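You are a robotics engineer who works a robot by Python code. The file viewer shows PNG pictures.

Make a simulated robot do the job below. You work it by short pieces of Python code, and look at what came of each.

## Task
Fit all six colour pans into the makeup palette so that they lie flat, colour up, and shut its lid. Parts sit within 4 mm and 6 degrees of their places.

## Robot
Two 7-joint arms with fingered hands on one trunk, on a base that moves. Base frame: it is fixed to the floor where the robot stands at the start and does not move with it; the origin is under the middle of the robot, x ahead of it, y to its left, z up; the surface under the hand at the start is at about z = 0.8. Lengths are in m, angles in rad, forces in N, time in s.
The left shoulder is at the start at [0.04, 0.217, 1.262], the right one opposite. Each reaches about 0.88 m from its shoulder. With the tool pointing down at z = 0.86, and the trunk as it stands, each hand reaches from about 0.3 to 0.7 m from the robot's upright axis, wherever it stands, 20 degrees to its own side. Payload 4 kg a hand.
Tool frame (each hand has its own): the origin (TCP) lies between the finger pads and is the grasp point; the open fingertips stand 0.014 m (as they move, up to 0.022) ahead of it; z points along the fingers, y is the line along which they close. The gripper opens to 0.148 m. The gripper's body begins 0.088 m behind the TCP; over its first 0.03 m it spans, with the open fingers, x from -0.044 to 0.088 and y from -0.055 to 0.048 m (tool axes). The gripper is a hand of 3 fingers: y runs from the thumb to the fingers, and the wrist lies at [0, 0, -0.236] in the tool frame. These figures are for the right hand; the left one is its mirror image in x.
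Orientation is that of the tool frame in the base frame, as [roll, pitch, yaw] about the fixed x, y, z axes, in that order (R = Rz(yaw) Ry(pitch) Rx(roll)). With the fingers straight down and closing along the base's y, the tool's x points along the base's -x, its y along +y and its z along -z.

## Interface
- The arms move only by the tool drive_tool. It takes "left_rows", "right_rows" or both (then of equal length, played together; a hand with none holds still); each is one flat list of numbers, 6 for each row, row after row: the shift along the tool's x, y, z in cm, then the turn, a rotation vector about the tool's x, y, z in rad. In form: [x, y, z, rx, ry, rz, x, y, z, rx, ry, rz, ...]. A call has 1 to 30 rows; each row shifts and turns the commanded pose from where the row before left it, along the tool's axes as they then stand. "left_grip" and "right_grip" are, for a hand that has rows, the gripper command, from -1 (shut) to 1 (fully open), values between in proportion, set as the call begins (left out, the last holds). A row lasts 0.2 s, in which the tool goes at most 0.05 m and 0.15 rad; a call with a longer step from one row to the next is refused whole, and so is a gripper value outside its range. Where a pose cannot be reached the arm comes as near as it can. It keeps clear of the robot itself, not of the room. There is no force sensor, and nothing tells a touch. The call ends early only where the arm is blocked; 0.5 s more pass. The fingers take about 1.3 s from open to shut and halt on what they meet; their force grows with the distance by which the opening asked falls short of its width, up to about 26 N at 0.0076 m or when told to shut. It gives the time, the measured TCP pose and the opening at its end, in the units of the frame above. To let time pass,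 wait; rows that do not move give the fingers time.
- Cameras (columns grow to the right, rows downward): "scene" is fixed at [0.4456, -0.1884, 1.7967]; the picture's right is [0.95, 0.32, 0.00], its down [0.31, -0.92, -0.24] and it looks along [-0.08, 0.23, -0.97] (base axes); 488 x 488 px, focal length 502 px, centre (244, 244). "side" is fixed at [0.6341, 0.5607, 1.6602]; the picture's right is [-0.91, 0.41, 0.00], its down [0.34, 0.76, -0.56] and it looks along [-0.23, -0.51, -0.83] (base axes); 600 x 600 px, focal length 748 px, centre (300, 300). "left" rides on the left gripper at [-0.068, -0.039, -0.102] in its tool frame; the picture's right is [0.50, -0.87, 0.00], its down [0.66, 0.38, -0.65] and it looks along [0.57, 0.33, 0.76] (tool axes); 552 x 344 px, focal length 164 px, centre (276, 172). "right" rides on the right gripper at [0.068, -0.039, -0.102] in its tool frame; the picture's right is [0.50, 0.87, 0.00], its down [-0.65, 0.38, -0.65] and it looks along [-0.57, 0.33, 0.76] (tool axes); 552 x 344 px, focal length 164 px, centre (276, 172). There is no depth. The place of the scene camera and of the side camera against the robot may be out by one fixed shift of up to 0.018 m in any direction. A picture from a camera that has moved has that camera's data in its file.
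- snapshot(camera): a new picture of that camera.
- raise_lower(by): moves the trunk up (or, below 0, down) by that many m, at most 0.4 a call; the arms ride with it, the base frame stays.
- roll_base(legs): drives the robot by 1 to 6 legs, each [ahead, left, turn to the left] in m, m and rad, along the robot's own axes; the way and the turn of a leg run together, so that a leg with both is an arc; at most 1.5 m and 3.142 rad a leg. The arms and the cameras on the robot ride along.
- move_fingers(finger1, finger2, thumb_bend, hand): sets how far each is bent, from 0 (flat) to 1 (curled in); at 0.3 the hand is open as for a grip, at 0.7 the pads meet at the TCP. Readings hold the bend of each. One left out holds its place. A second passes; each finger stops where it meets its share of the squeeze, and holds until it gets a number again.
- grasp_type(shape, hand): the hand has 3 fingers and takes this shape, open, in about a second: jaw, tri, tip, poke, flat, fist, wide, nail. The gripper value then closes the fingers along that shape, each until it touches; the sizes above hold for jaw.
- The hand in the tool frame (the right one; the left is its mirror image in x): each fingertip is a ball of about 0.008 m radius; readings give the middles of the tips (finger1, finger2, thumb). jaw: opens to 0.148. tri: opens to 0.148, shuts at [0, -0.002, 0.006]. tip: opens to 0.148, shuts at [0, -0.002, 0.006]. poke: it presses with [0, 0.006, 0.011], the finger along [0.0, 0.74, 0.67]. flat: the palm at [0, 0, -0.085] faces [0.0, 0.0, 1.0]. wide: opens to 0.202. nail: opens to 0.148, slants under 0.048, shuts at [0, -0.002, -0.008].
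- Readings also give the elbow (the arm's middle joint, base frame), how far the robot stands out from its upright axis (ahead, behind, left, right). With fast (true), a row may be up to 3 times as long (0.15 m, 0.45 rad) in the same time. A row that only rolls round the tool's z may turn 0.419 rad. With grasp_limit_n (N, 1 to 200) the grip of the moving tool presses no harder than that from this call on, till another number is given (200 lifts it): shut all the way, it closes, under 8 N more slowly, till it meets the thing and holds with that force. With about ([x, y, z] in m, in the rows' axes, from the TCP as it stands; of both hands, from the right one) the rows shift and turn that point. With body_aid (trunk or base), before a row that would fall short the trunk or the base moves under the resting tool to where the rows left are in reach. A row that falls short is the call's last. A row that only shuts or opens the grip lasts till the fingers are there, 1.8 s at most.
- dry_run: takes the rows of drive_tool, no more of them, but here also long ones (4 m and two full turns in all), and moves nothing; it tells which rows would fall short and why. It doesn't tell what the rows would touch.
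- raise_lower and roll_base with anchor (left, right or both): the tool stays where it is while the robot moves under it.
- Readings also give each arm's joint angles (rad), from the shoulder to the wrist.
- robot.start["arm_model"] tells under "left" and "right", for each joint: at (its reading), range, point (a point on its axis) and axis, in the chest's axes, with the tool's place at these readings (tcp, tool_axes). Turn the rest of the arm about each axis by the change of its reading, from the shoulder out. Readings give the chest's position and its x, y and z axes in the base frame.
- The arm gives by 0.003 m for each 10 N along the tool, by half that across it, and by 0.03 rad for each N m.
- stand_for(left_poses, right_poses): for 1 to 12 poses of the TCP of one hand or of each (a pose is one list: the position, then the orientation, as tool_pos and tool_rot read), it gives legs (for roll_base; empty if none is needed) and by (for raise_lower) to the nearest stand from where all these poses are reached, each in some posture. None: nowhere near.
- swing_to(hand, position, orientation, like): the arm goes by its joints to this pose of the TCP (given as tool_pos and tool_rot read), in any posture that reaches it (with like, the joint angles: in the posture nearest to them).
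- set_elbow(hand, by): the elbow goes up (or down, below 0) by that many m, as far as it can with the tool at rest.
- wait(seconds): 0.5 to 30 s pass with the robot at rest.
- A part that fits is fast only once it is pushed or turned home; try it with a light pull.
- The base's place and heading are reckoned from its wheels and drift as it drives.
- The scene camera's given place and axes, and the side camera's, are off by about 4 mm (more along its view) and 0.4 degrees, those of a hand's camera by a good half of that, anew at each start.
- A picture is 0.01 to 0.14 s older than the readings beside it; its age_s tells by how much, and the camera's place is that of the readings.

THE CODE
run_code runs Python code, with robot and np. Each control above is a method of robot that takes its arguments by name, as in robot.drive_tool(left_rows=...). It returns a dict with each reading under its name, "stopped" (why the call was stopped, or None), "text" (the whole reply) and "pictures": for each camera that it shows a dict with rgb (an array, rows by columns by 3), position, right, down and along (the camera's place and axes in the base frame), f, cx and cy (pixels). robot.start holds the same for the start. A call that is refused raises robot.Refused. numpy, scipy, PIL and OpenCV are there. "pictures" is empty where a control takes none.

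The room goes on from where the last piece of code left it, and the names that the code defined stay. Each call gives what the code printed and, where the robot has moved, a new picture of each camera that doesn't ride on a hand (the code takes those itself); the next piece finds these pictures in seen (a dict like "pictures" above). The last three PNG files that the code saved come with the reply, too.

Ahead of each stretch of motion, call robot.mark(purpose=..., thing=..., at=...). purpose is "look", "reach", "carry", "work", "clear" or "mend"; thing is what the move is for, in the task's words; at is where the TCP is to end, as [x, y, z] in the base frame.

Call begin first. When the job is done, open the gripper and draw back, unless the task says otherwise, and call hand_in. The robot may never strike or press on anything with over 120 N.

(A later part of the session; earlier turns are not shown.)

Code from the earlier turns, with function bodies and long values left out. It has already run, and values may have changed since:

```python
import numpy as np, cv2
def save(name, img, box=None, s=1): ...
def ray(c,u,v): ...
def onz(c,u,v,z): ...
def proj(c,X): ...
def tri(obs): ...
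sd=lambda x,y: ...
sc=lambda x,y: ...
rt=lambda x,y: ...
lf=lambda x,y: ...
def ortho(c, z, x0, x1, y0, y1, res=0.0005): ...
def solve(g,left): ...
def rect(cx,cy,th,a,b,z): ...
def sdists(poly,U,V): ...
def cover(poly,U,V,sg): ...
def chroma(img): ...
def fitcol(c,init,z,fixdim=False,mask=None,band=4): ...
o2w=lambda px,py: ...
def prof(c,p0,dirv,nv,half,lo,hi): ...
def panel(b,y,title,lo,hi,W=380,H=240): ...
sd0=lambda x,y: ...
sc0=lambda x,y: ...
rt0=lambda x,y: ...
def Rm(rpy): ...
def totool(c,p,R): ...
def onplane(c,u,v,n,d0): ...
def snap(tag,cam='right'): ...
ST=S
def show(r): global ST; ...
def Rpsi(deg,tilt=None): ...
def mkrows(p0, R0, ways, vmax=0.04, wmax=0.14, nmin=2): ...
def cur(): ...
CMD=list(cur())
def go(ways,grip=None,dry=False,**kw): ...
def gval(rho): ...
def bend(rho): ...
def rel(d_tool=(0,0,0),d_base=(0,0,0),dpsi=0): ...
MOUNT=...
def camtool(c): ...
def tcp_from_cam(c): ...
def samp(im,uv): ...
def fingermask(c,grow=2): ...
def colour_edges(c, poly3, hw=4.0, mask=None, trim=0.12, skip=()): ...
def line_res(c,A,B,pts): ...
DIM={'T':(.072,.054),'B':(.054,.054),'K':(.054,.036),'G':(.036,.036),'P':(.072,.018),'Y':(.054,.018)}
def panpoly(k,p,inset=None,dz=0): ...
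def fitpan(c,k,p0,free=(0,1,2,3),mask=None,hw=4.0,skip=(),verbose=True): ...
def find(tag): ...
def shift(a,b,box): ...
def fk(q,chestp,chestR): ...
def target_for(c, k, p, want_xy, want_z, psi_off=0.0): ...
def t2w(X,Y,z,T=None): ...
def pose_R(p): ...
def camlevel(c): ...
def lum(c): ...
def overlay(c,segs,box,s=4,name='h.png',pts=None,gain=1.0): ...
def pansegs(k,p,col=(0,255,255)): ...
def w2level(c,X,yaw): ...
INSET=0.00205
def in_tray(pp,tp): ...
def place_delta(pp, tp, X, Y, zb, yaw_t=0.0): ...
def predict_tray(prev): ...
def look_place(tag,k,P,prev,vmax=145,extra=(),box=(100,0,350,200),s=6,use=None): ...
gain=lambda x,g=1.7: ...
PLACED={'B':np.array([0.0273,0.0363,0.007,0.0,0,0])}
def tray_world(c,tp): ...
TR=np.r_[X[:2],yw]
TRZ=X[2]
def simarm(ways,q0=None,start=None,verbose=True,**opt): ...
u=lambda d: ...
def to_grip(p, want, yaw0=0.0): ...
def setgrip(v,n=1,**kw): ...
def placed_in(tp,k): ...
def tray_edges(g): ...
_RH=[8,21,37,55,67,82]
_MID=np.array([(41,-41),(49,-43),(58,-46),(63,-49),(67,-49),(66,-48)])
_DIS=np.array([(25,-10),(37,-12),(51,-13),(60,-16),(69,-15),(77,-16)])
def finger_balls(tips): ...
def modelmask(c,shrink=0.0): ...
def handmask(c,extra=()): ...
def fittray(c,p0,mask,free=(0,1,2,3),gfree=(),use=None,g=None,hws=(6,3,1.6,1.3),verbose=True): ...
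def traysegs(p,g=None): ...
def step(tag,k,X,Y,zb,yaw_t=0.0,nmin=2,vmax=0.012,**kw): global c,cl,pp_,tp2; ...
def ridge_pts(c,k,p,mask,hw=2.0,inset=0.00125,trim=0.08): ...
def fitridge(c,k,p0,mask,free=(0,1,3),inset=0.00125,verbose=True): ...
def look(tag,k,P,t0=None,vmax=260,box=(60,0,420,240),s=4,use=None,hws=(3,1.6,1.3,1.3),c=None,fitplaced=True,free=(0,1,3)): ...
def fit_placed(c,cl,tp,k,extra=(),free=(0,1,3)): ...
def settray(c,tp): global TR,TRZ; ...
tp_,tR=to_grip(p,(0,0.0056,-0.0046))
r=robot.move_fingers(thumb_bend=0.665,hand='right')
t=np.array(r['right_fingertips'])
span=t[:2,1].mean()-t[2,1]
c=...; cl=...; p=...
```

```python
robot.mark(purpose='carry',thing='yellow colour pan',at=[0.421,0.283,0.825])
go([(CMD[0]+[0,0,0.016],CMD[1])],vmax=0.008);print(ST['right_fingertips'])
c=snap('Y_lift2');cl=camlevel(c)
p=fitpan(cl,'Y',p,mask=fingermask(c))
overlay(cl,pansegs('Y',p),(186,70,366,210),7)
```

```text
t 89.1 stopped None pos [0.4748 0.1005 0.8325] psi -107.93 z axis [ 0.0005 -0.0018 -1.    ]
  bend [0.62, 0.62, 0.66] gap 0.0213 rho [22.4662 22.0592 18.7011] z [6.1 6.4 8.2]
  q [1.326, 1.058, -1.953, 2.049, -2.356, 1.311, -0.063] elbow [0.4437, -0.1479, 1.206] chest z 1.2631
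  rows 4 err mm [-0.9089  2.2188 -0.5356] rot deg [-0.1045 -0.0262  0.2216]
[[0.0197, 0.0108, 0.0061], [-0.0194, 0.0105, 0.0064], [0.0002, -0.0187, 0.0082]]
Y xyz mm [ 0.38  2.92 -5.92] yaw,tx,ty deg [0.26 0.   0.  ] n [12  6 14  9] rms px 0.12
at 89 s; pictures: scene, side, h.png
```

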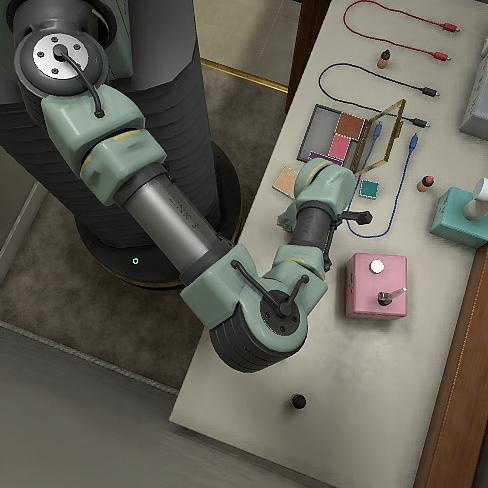

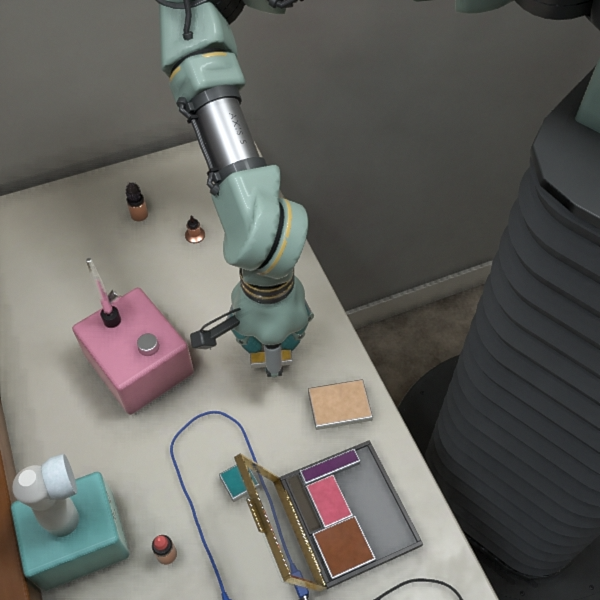

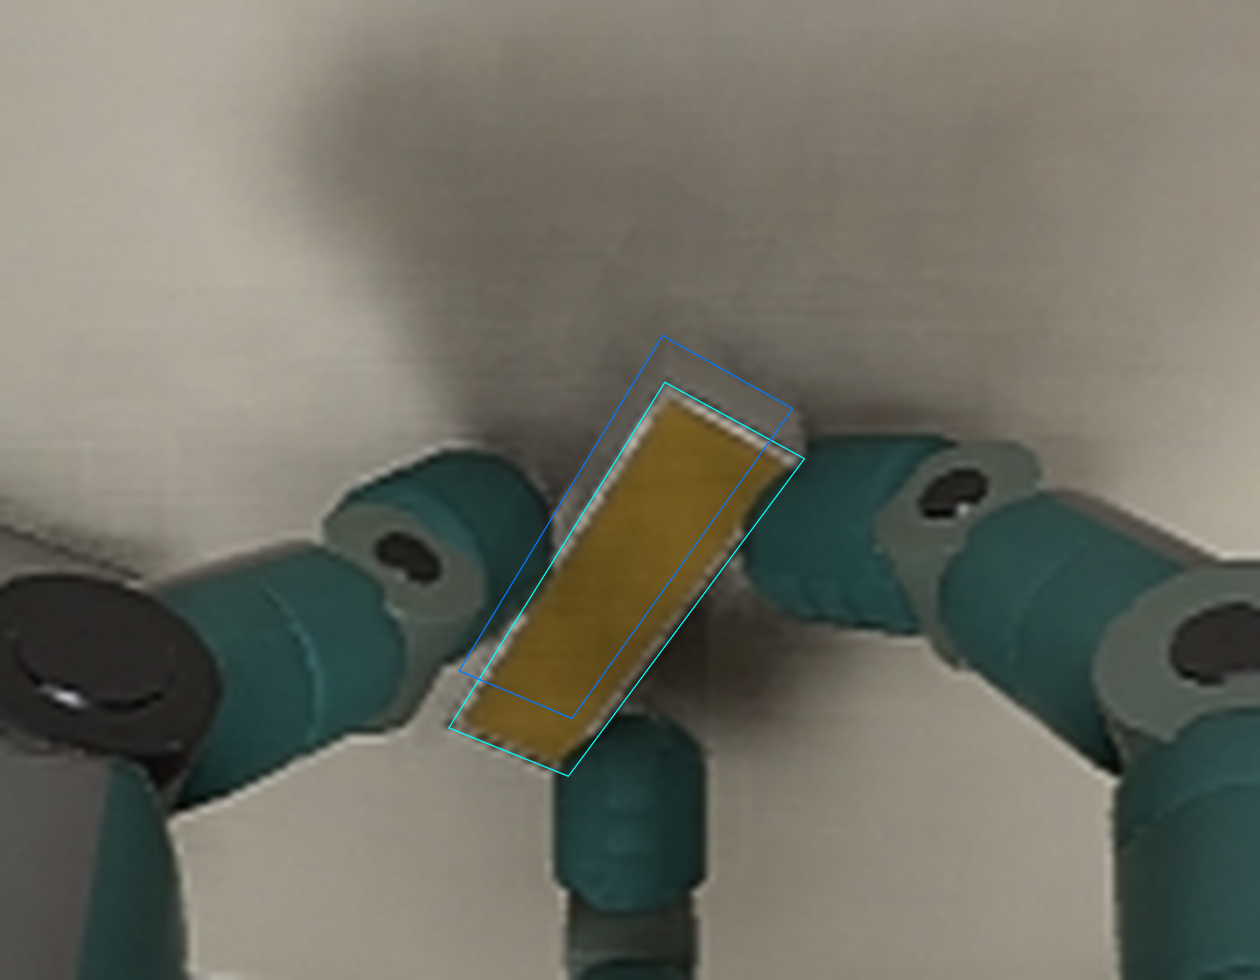

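```python
go([([0.462,0.135,0.838],Rpsi(228))],vmax=0.02,wmax=0.12);print(ST['right_fingertips'])
c=snap('Y_way');cl=camlevel(c)
p2=fitpan(cl,'Y',p,mask=fingermask(c))
a=find('Y_lift2')['rgb'];b=c['rgb']
save('h.png',np.hstack([gain(find(t)['rgb'],1.4)[110:200,230:335] for t in('Y_grip2','Y_lift2','Y_way')]),None,5)
print('thumb',shift(a,b,(236,143,252,158)),'f1',shift(a,b,(314,133,330,148)),'f2',shift(a,b,(268,182,285,205)))
```

```text
t 90.6 stopped None pos [0.4615 0.136  0.8377] psi -131.83 z axis [ 0.0026 -0.0001 -1.    ]
  bend [0.62, 0.62, 0.66] gap 0.0213 rho [22.4662 22.0592 18.7011] z [6.1 6.4 8.2]
  q [1.26, 0.984, -1.847, 2.084, -2.423, 1.426, 0.408] elbow [0.4517, -0.1222, 1.1863] chest z 1.2631
  rows 5 err mm [-0.5  1.  -0.3] rot deg [-0.0086 -0.1462  0.1742]
[[0.0197, 0.0108, 0.0061], [-0.0194, 0.0105, 0.0064], [0.0002, -0.0187, 0.0082]]
Y xyz mm [-0.32  2.55 -7.18] yaw,tx,ty deg [0.2 0.  0. ] n [13  7 15  9] rms px 0.26
thumb (array([0.  , 0.04]), 0.986) f1 (array([-0.07,  0.18]), 0.978) f2 (array([-0.58, -1.37]), 0.272)
at 91 s; pictures: scene, side, h.png
```

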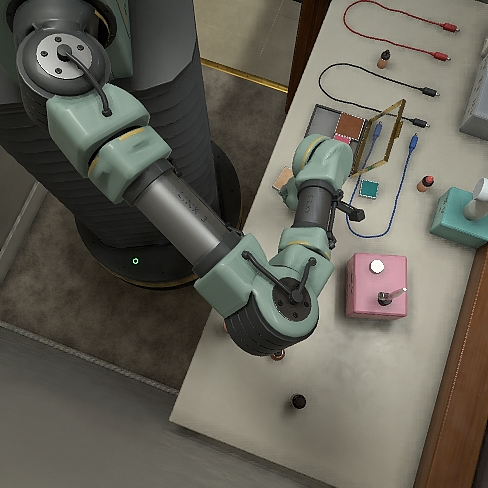

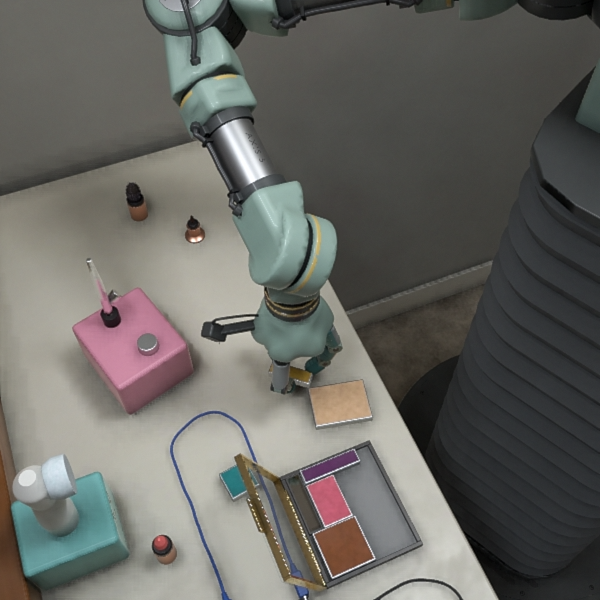

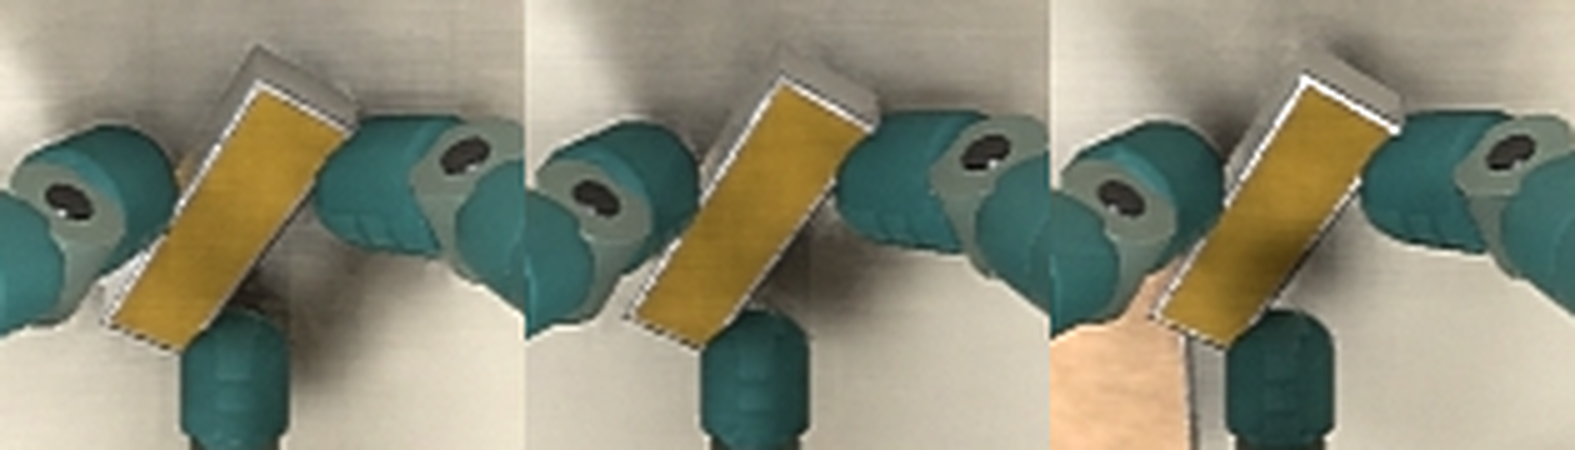

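```python
YH=np.r_[0.0005,0.0029,-0.0052,0.003,0,0]
psiT=180+np.degrees(TR[2])-0.2
w=[([0.435,0.22,0.85],Rpsi(198)),(t2w(-0.0485,-0.0352,0.843),Rpsi(psiT),0.8)]
go(w,vmax=0.03);print(ST['right_fingertips'])
c,cl,pp_,tp2=look('Y_over','Y',YH,box=(100,30,400,240),s=5,hws=(4,3,1.6,1.3))
fit_placed(c,cl,tp2,'P',extra=[('Y',pp_)]);fit_placed(c,cl,tp2,'K',extra=[('Y',pp_)]);
```

```text
t 92.8 stopped None pos [0.4186 0.2853 0.8445] psi 179.24 z axis [-0.0016 -0.001  -1.    ]
  bend [0.62, 0.62, 0.66] gap 0.0213 rho [22.4662 22.0592 18.7011] z [6.1 6.4 8.2]
  q [1.148, 0.579, -1.641, 1.972, -2.55, 1.728, 1.367] elbow [0.4726, 0.0145, 1.1306] chest z 1.2641
  rows 8 err mm [-2.0152  1.0462  1.5   ] rot deg [-0.056   0.092   0.0556]
[[0.0197, 0.0108, 0.0061], [-0.0194, 0.0105, 0.0064], [0.0002, -0.0187, 0.0082]]
Y xyz mm [ 0.71  3.4  -5.2 ] yaw,tx,ty deg [-0.17  0.    0.  ] n [15  7 15  9] rms px 0.17
Y ridge xyz [ 0.83  4.22 -5.2 ] yaw,tx,ty [-2.54  0.    0.  ] {0: (20, 0.03), 3: (15, -0.03)}
tray xyz mm [-33.77  49.42 -32.36] yaw,tx,ty [90.17  0.    0.  ] {}
    {'Lo': (17, 0.04), 'Li': (19, -0.38), 'Lb': (19, 0.18), 'No': (31, -0.1), 'Ni': (30, 0.36), 'Nb': (27, -0.08), 'Rf': (90, -0.01), 'Re': (2, 0.39)}
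=> held Y X -45.30 Y -34.47 bottom 15.66 yaw -2.72
P ridge xyz [ 20.36  49.04 -25.36] yaw,tx,ty [90.14  0.    0.  ] {0: (84, -0.13), 1: (13, 0.45), 2: (91, -0.1), 3: (18, 0.16)}
   placed P X -0.54 Y -54.14 top 7.00 yaw -0.03
K ridge xyz [-17.01  67.39 -25.36] yaw,tx,ty [180.81   0.     0.  ] {0: (16, 0.19), 1: (43, -0.11), 2: (31, 0.1), 3: (20, -1.42)}
   placed K X 17.93 Y -16.82 top 7.00 yaw 0.64
at 93 s; pictures: scene, side, h.png
```

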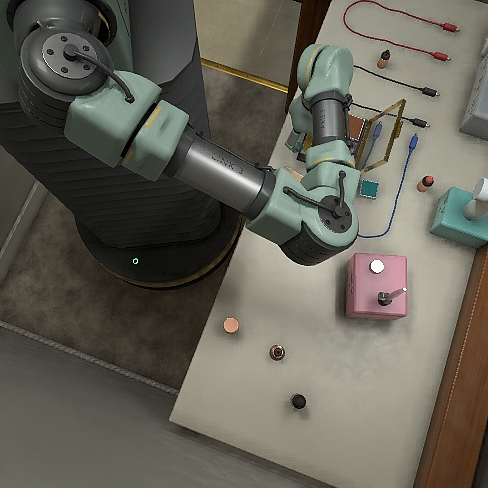

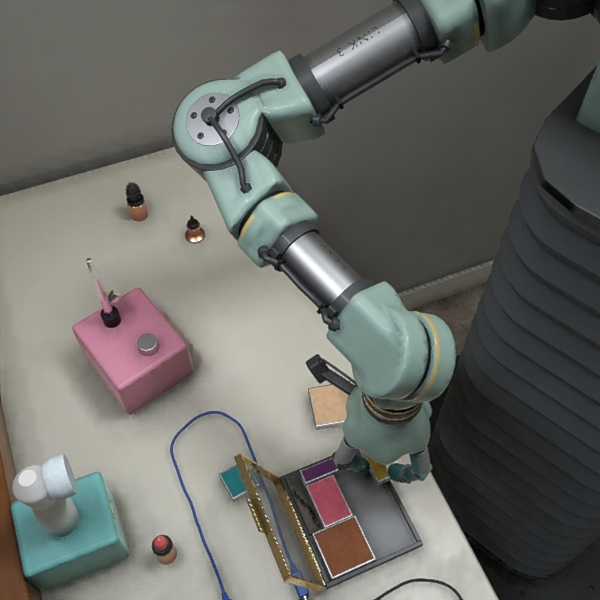

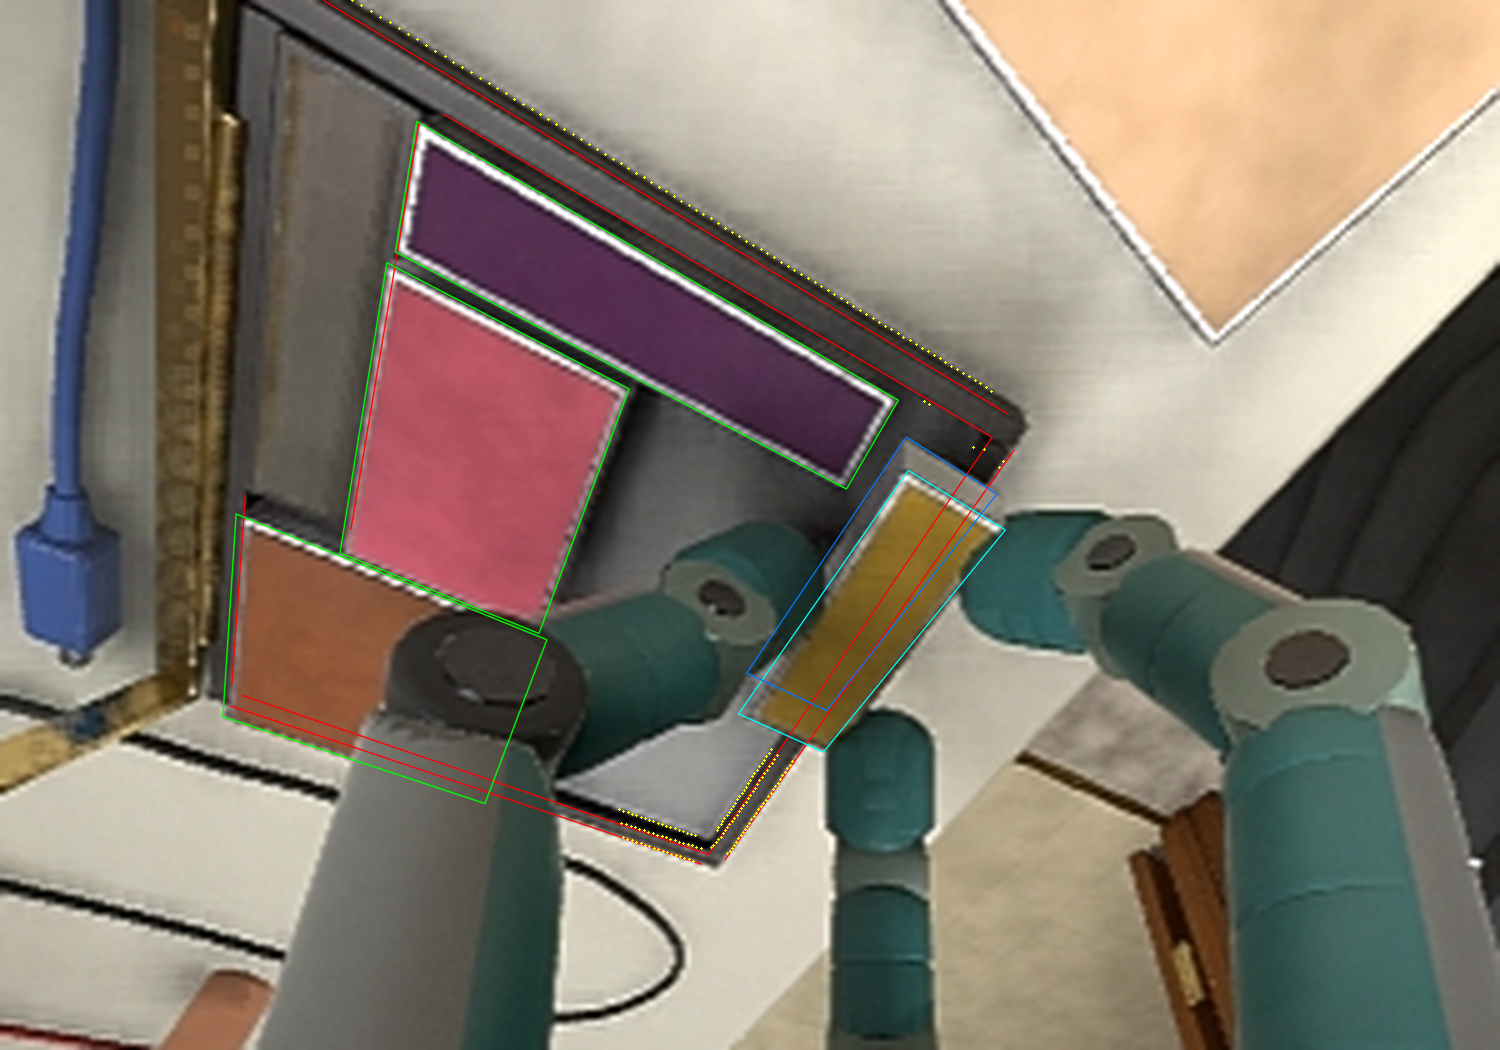

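```python
_look=look
USE_RIDGE={'Y':False,'G':False,'T':False}
_fitridge=fitridge
def look(tag,k,P,t0=None,vmax=260,box=(60,0,420,240),s=4,use=None,hws=(3,1.6,1.3,1.3),c=None,free=(0,1,3)):
    c=snap(tag) if c is None else c;cl=camlevel(c);fm=fingermask(c) if k!='G' else modelmask(c,0.001);polys=[];pp_=None
    if k:
        pp_=fitpan(cl,k,P,mask=fm,free=free)
        try:
            pr=fitridge(cl,k,pp_,modelmask(c,0.0035),free=free)
            if USE_RIDGE.get(k,True): pp_=pr
        except Exception as e: print('no ridge')
        polys.append(proj(cl,np.vstack([panpoly(k,pp_,0),panpoly(k,pp_,0,-.012)])))
    if t0 is None: t0=w2level(c,[TR[0],TR[1],TRZ],TR[2])
    t0=np.r_[t0[:4],0,0]
    pl=[proj(cl,np.vstack([panpoly(kk,placed_in(t0,kk),0),panpoly(kk,placed_in(t0,kk),0,-.012)])) for kk in PLACED]
    mk=handmask(c,polys+pl);mk[vmax:]=True
    tp,g,pts=fittray(cl,t0,mk,hws=hws,use=use)
    segs=traysegs(tp,g)
    if k:
        d,yaw=in_tray(pp_,tp);print('=> held %s X %.2f Y %.2f bottom %.2f yaw %.2f'%(k,d[0]*1e3,d[1]*1e3,d[2]*1e3-11.5,yaw));segs+=pansegs(k,pp_)
    for kk in PLACED: segs+=pansegs(kk,placed_in(tp,kk),(0,255,0))[:4]
    overlay(cl,segs,box,s,pts=pts[:,1:3],gain=1.3)
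    return c,cl,pp_,tp
c,cl,pp_,tp2=look('Y_over','Y',YH,c=c,t0=tp2,box=(100,30,400,240),s=5)
step('Y_near','Y',-0.0461,-0.0350,0.0015,box=(160,40,380,220),s=6,nmin=3,vmax=0.008)
fit_placed(c,cl,tp2,'P',extra=[('Y',pp_)]);
```

```text
Y xyz mm [ 0.71  3.4  -5.2 ] yaw,tx,ty deg [-0.17  0.    0.  ] n [15  7 15  9] rms px 0.17
Y ridge xyz [ 0.83  4.22 -5.2 ] yaw,tx,ty [-2.54  0.    0.  ] {0: (20, 0.03), 3: (15, -0.03)}
tray xyz mm [-33.77  49.42 -32.36] yaw,tx,ty [90.17  0.    0.  ] {}
    {'Lo': (17, 0.04), 'Li': (19, -0.38), 'Lb': (19, 0.18), 'No': (32, -0.09), 'Ni': (30, 0.36), 'Nb': (27, -0.08), 'Rf': (90, -0.01), 'Re': (2, 0.39)}
=> held Y X -46.12 Y -34.35 bottom 15.66 yaw -0.35
pan in tray frame: X -46.12 Y -34.35 bottom 15.66 yaw -0.35
move mm [  0.0084  -0.6753 -14.1572]
t 93.9 stopped None pos [0.4208 0.2855 0.8284] psi 179.70 z axis [-0.0026 -0.006  -1.    ]
  bend [0.62, 0.62, 0.66] gap 0.0213 rho [22.4662 22.0592 18.7011] z [6.1 6.4 8.2]
  q [1.124, 0.572, -1.651, 1.941, -2.562, 1.703, 1.356] elbow [0.4721, 0.0157, 1.1223] chest z 1.2641
  rows 3 err mm [ 0.1763  1.9215 -0.4428] rot deg [-0.3428  0.1508  0.1676]
Y xyz mm [ 0.77  3.37 -5.2 ] yaw,tx,ty deg [-0.14  0.    0.  ] n [16  6 14  9] rms px 0.19
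Y ridge xyz [ 0.82  4.23 -5.2 ] yaw,tx,ty [-2.64  0.    0.  ] {0: (23, -0.04), 3: (15, -0.02)}
tray xyz mm [-34.56  49.37 -17.37] yaw,tx,ty [89.87  0.    0.  ] {}
    {'Lo': (13, 0.02), 'Li': (14, -0.36), 'Lb': (14, 0.29), 'No': (35, -0.11), 'Ni': (39, 0.29), 'Nb': (37, -0.09), 'Rf': (90, -0.01)}
=> held Y X -45.93 Y -35.43 bottom 0.67 yaw -0.02
P ridge xyz [ 19.68  48.43 -10.37] yaw,tx,ty [89.9  0.   0. ] {0: (92, -0.15), 2: (100, -0.11), 3: (20, -0.01)}
   placed P X -0.83 Y -54.24 top 7.00 yaw 0.02
at 94 s; pictures: scene, side, h.png
```

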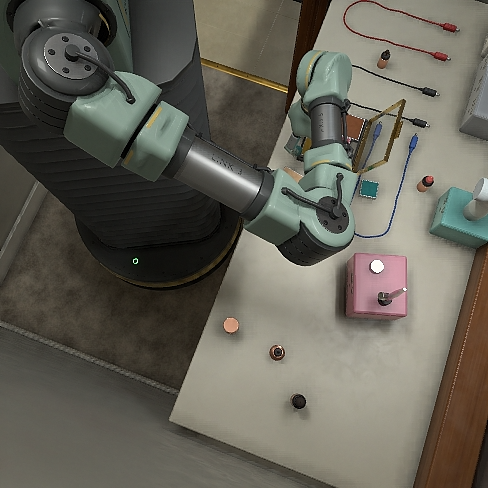

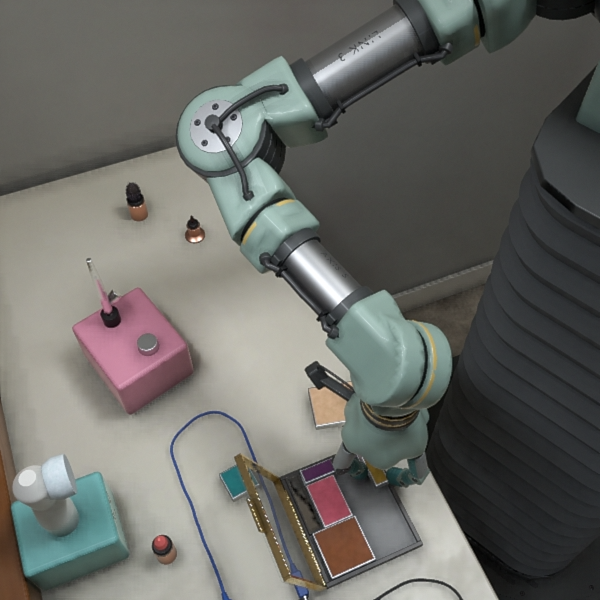

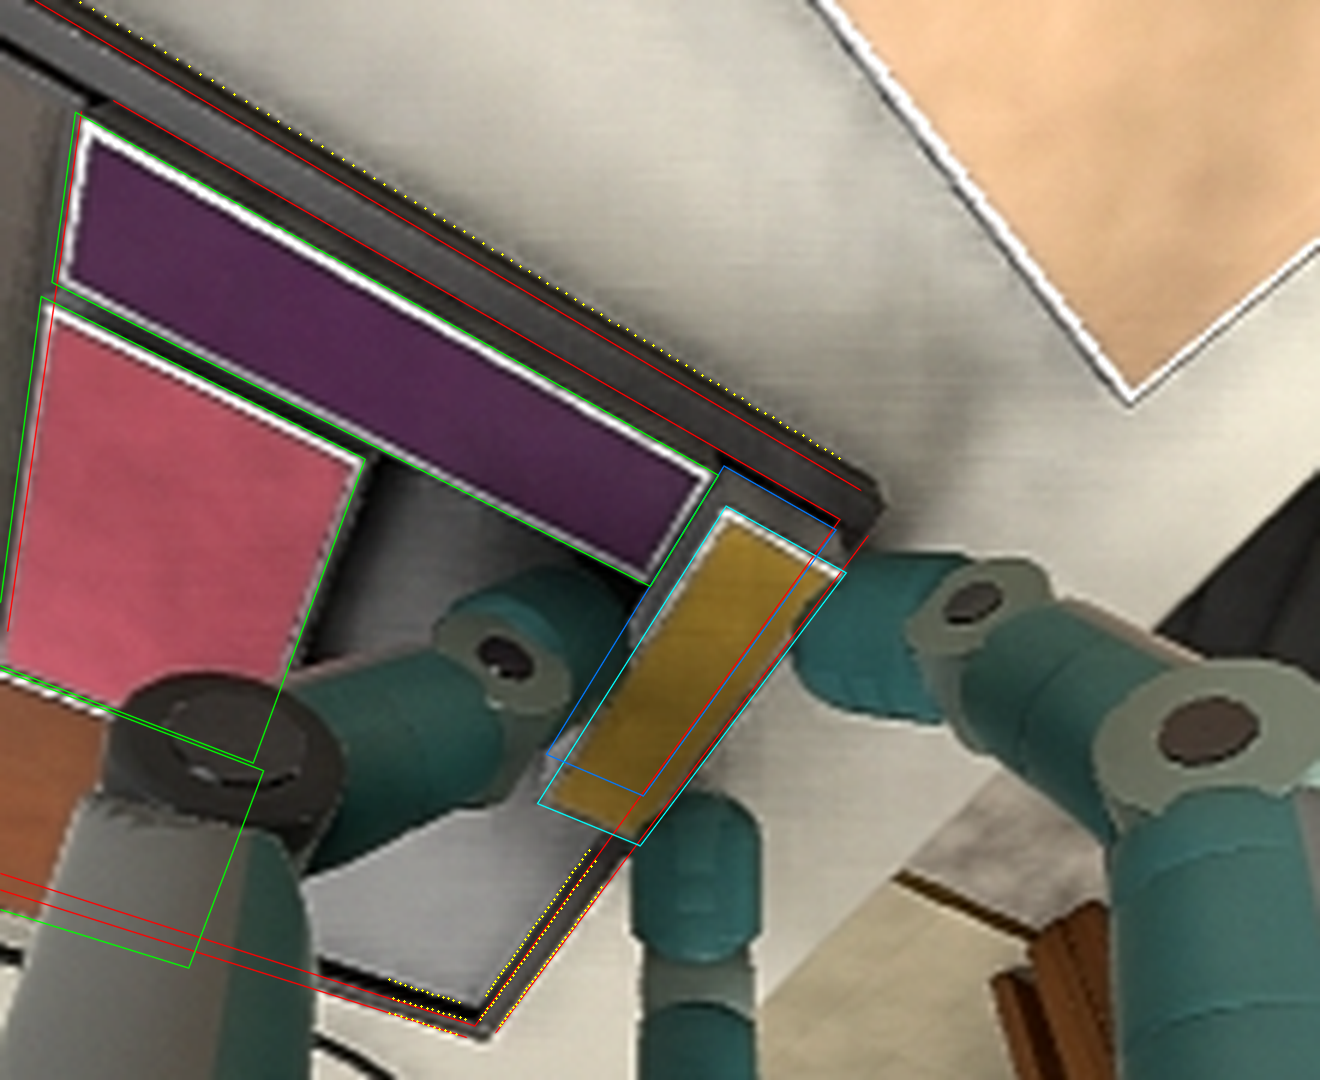

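```python
a1,tR=place_delta(pp_,tp2,-0.0442,-0.0351,0.0009);a2,_=place_delta(pp_,tp2,-0.0442,-0.0351,-0.0012)
prev=(CMD[0].copy(),CMD[1].copy(),tp2.copy())
go([(a1,tR),(a2,tR)],nmin=4)
c,cl,pp_,tp2=look('Y_set','Y',pp_,t0=predict_tray(prev),box=(160,40,380,220),s=6)
fit_placed(c,cl,tp2,'P',extra=[('Y',pp_)]);print(ST['right_fingertips'])
```

```text
pan in tray frame: X -45.93 Y -35.43 bottom 0.67 yaw -0.02
pan in tray frame: X -45.93 Y -35.43 bottom 0.67 yaw -0.02
t 95.4 stopped None pos [0.4207 0.2858 0.8252] psi 179.70 z axis [-0.0026 -0.005  -1.    ]
  bend [0.62, 0.62, 0.66] gap 0.0213 rho [22.4662 22.0592 18.7011] z [6.1 6.4 8.2]
  q [1.121, 0.572, -1.651, 1.932, -2.562, 1.696, 1.351] elbow [0.4685, 0.0138, 1.1188] chest z 1.2641
  rows 4 err mm [-1.6569  1.9082 -1.7731] rot deg [-0.2855  0.1504  0.1492]
Y xyz mm [ 0.79  3.37 -5.2 ] yaw,tx,ty deg [-0.13  0.    0.  ] n [16  6 15  9] rms px 0.19
Y ridge xyz [ 0.81  4.18 -5.2 ] yaw,tx,ty [-2.93  0.    0.  ] {0: (24, -0.03), 2: (8, -0.17), 3: (15, -0.02)}
tray xyz mm [-34.35  47.74 -14.68] yaw,tx,ty [89.73  0.    0.  ] {}
    {'Lo': (13, 0.04), 'Li': (15, -0.41), 'Lb': (14, 0.25), 'No': (33, -0.09), 'Ni': (39, 0.22), 'Nb': (39, -0.08), 'Rf': (90, -0.0)}
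=> held Y X -44.20 Y -35.35 bottom -2.02 yaw 0.14
P ridge xyz [19.85 46.87 -7.68] yaw,tx,ty [89.76  0.    0.  ] {0: (93, -0.15), 2: (101, -0.11), 3: (21, -0.0)}
   placed P X -0.61 Y -54.21 top 7.00 yaw 0.03
[[0.0197, 0.0108, 0.0061], [-0.0194, 0.0105, 0.0064], [0.0002, -0.0187, 0.0082]]
at 95 s; pictures: scene, side, h.png
```

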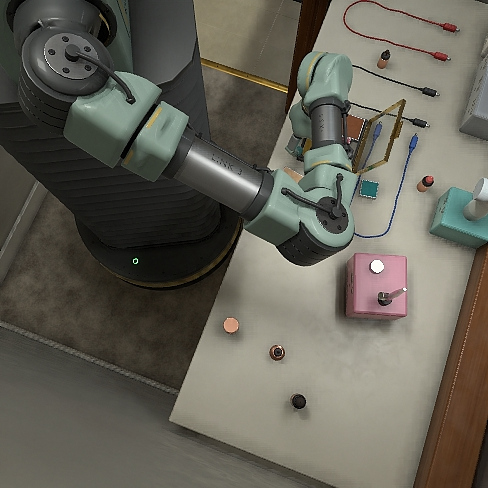

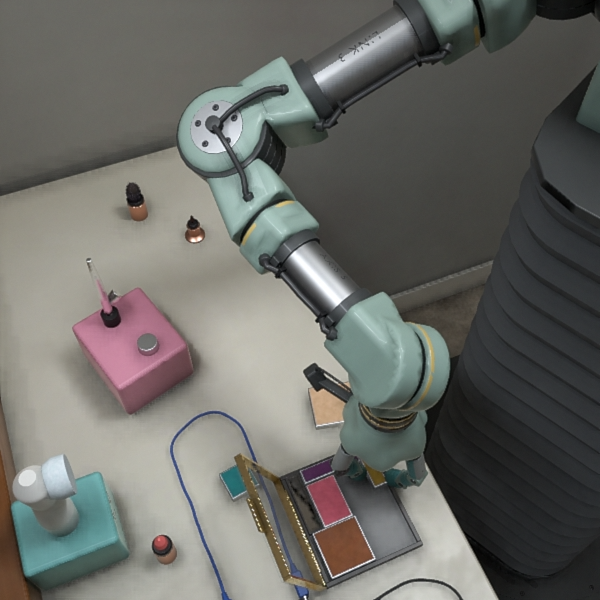

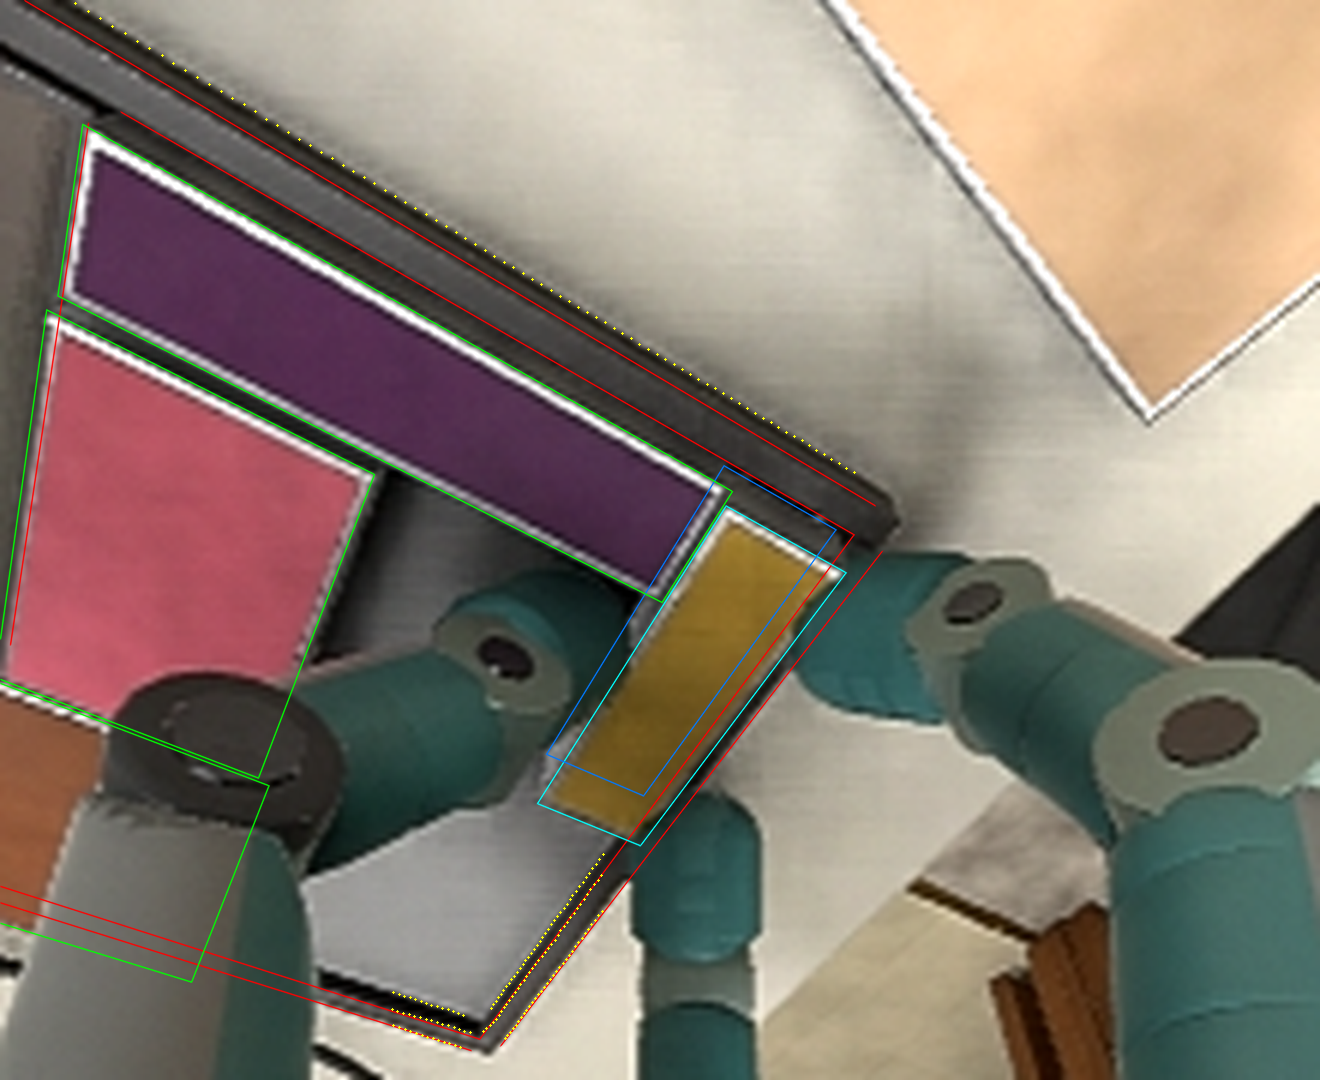

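```python
a1,tR=place_delta(pp_,tp2,-0.0454,-0.0365,-0.0018,yaw_t=0.1)
prev=(CMD[0].copy(),CMD[1].copy(),tp2.copy())
go([(a1,tR)],nmin=2)
c,cl,pp_,tp2=look('Y_set2','Y',pp_,t0=predict_tray(prev),box=(160,40,380,220),s=6)
robot.mark(purpose='clear',thing='yellow colour pan',at=[0.42,0.285,0.86])
prev=(CMD[0].copy(),CMD[1].copy(),tp2.copy())
r=robot.move_fingers(finger1=0.60,finger2=0.60,thumb_bend=0.62,hand='right');show(r);print(r['right_fingertips'])
c,cl,pp_,tp2=look('Y_rel','Y',np.r_[pp_[:2],tp2[2]+0.007,pp_[3]],t0=predict_tray(prev),box=(160,40,380,220),s=6)
```

```text
pan in tray frame: X -44.20 Y -35.35 bottom -2.02 yaw 0.14
t 96.0 stopped None pos [0.4211 0.2834 0.8257] psi 179.70 z axis [-0.0006 -0.005  -1.    ]
  bend [0.62, 0.62, 0.66] gap 0.0212 rho [22.4662 22.0592 18.7011] z [6.1 6.4 8.2]
  q [1.119, 0.576, -1.651, 1.936, -2.566, 1.696, 1.353] elbow [0.4709, 0.0148, 1.1239] chest z 1.2641
  rows 2 err mm [-0.0425  0.6378 -1.4911] rot deg [-0.2862  0.0359  0.1915]
Y xyz mm [ 0.73  3.39 -5.2 ] yaw,tx,ty deg [-0.23  0.    0.  ] n [16  6 15  9] rms px 0.20
Y ridge xyz [ 0.76  4.24 -5.2 ] yaw,tx,ty [-3.06  0.    0.  ] {0: (22, -0.07), 2: (8, -0.15), 3: (15, 0.01)}
tray xyz mm [-35.23  48.05 -14.45] yaw,tx,ty [89.74  0.    0.  ] {}
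    {'Lo': (13, 0.03), 'Li': (14, -0.46), 'Lb': (14, 0.22), 'No': (35, -0.09), 'Ni': (39, 0.24), 'Nb': (40, -0.07), 'Rf': (90, -0.0)}
=> held Y X -44.49 Y -36.16 bottom -2.25 yaw 0.03
t 97.2 stopped None pos [0.4212 0.2825 0.8255] psi 179.70 z axis [-0.0026 -0.005  -1.    ]
  bend [0.61, 0.6, 0.62] gap 0.0289 rho [25.6031 25.7707 26.1008] z [6.1 5.6 6.8]
  q [1.119, 0.578, -1.651, 1.937, -2.564, 1.696, 1.353] elbow [0.4703, 0.0152, 1.1225] chest z 1.2641
[[0.0224, 0.0124, 0.0061], [-0.0227, 0.0122, 0.0056], [0.0002, -0.0261, 0.0068]]
Y xyz mm [-0.24  3.54 -7.45] yaw,tx,ty deg [-0.47  0.    0.  ] n [27  7 20  9] rms px 0.24
Y ridge xyz [-0.18  3.71 -7.45] yaw,tx,ty [-0.86  0.    0.  ] {0: (22, 0.06), 2: (16, 0.08), 3: (15, 0.0)}
tray xyz mm [-36.1   48.34 -14.29] yaw,tx,ty [89.74  0.    0.  ] {}
    {'Lo': (17, 0.02), 'Li': (20, -0.34), 'Lb': (21, 0.23), 'No': (36, -0.1), 'Ni': (42, 0.21), 'Nb': (41, -0.07), 'Rf': (90, -0.01)}
=> held Y X -44.64 Y -36.06 bottom -4.66 yaw -0.21
at 97 s; pictures: scene, side, h.png
```

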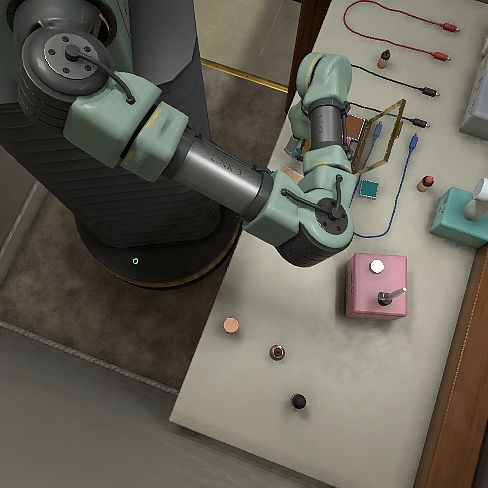

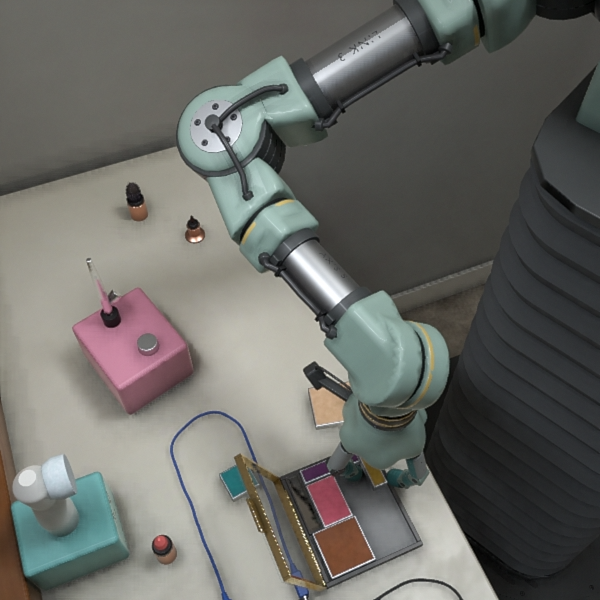

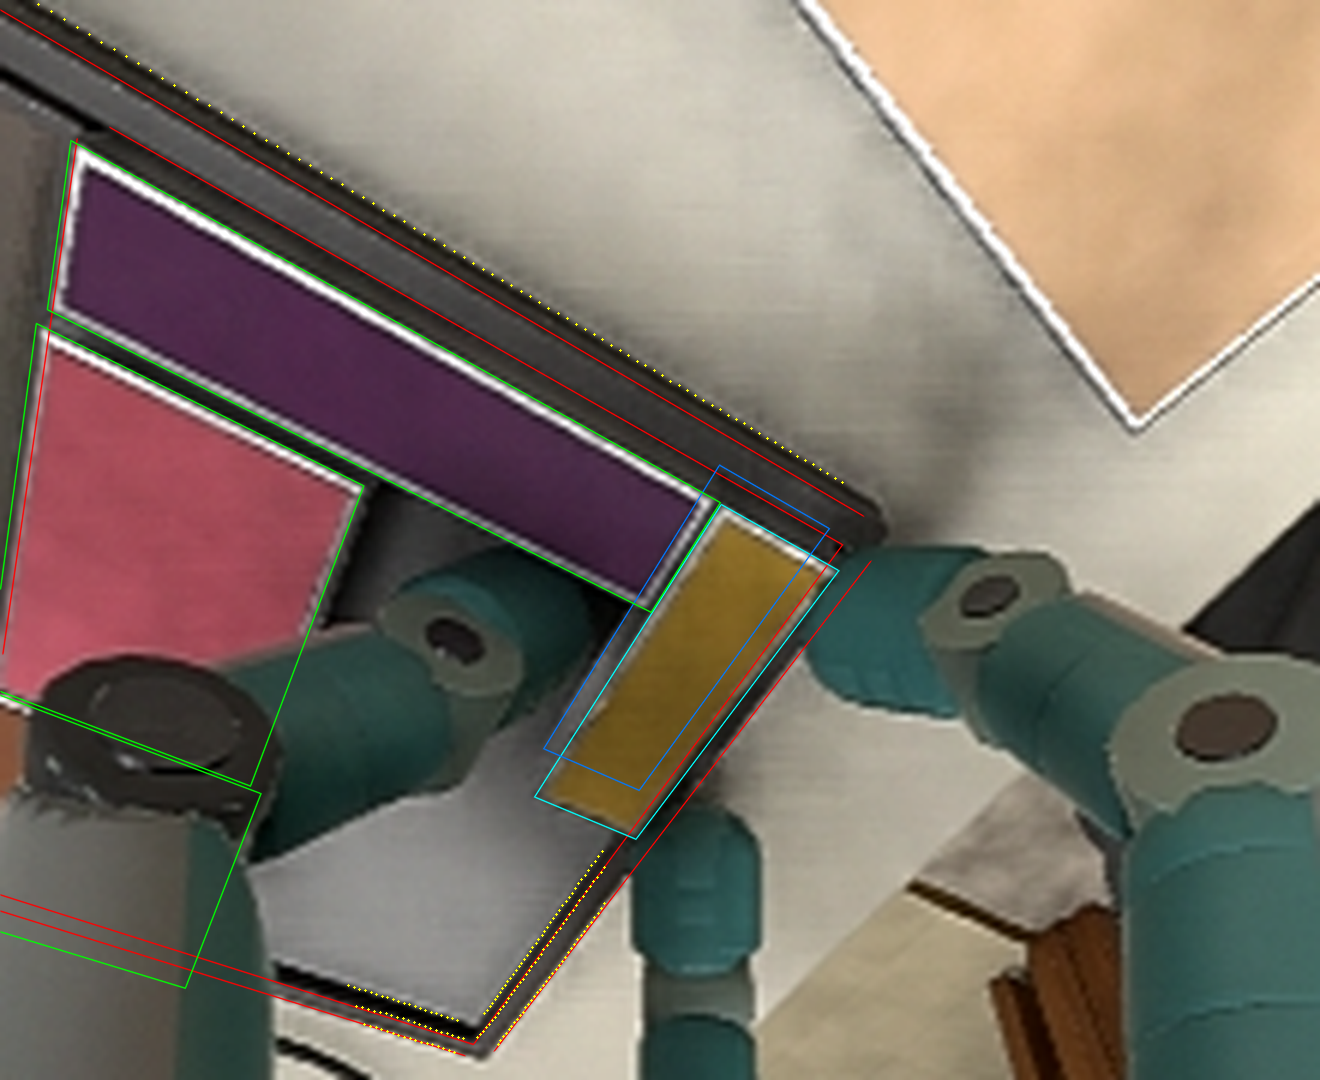

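```python
import inspect
print(DIM, INSET, MOUNT)
print(_RH,_MID,_DIS)
show(ST)
s1=robot.snapshot(camera='scene')['pictures']['scene'];s2=robot.snapshot(camera='side')['pictures']['side']
save('sc.png',s1['rgb'],(180,40,420,240),4);save('sd.png',s2['rgb'],(150,150,450,450),3)
c=snap('x0');save('h.png',c['rgb'],None,2)
```

```text
{'T': (0.072, 0.054), 'B': (0.054, 0.054), 'K': (0.054, 0.036), 'G': (0.036, 0.036), 'P': (0.072, 0.018), 'Y': (0.054, 0.018)} 0.00205 {'position': array([ 0.0682, -0.0394, -0.1023]), 'right': array([0.5  , 0.866, 0.   ]), 'along': array([-0.5664,  0.327 ,  0.7565]), 'down': array([-0.6551,  0.3782, -0.654 ]), 'f': 164.0, 'cx': 276.0, 'cy': 172.0}
[8, 21, 37, 55, 67, 82] [[ 41 -41]
 [ 49 -43]
 [ 58 -46]
 [ 63 -49]
 [ 67 -49]
 [ 66 -48]] [[ 25 -10]
 [ 37 -12]
 [ 51 -13]
 [ 60 -16]
 [ 69 -15]
 [ 77 -16]]
t 97.2 stopped None pos [0.4212 0.2825 0.8255] psi 179.70 z axis [-0.0026 -0.005  -1.    ]
  bend [0.61, 0.6, 0.62] gap 0.0289 rho [25.6031 25.7707 26.1008] z [6.1 5.6 6.8]
  q [1.119, 0.578, -1.651, 1.937, -2.564, 1.696, 1.353] elbow [0.4703, 0.0152, 1.1225] chest z 1.2641
at 97 s; pictures: sc.png, sd.png, h.png
```

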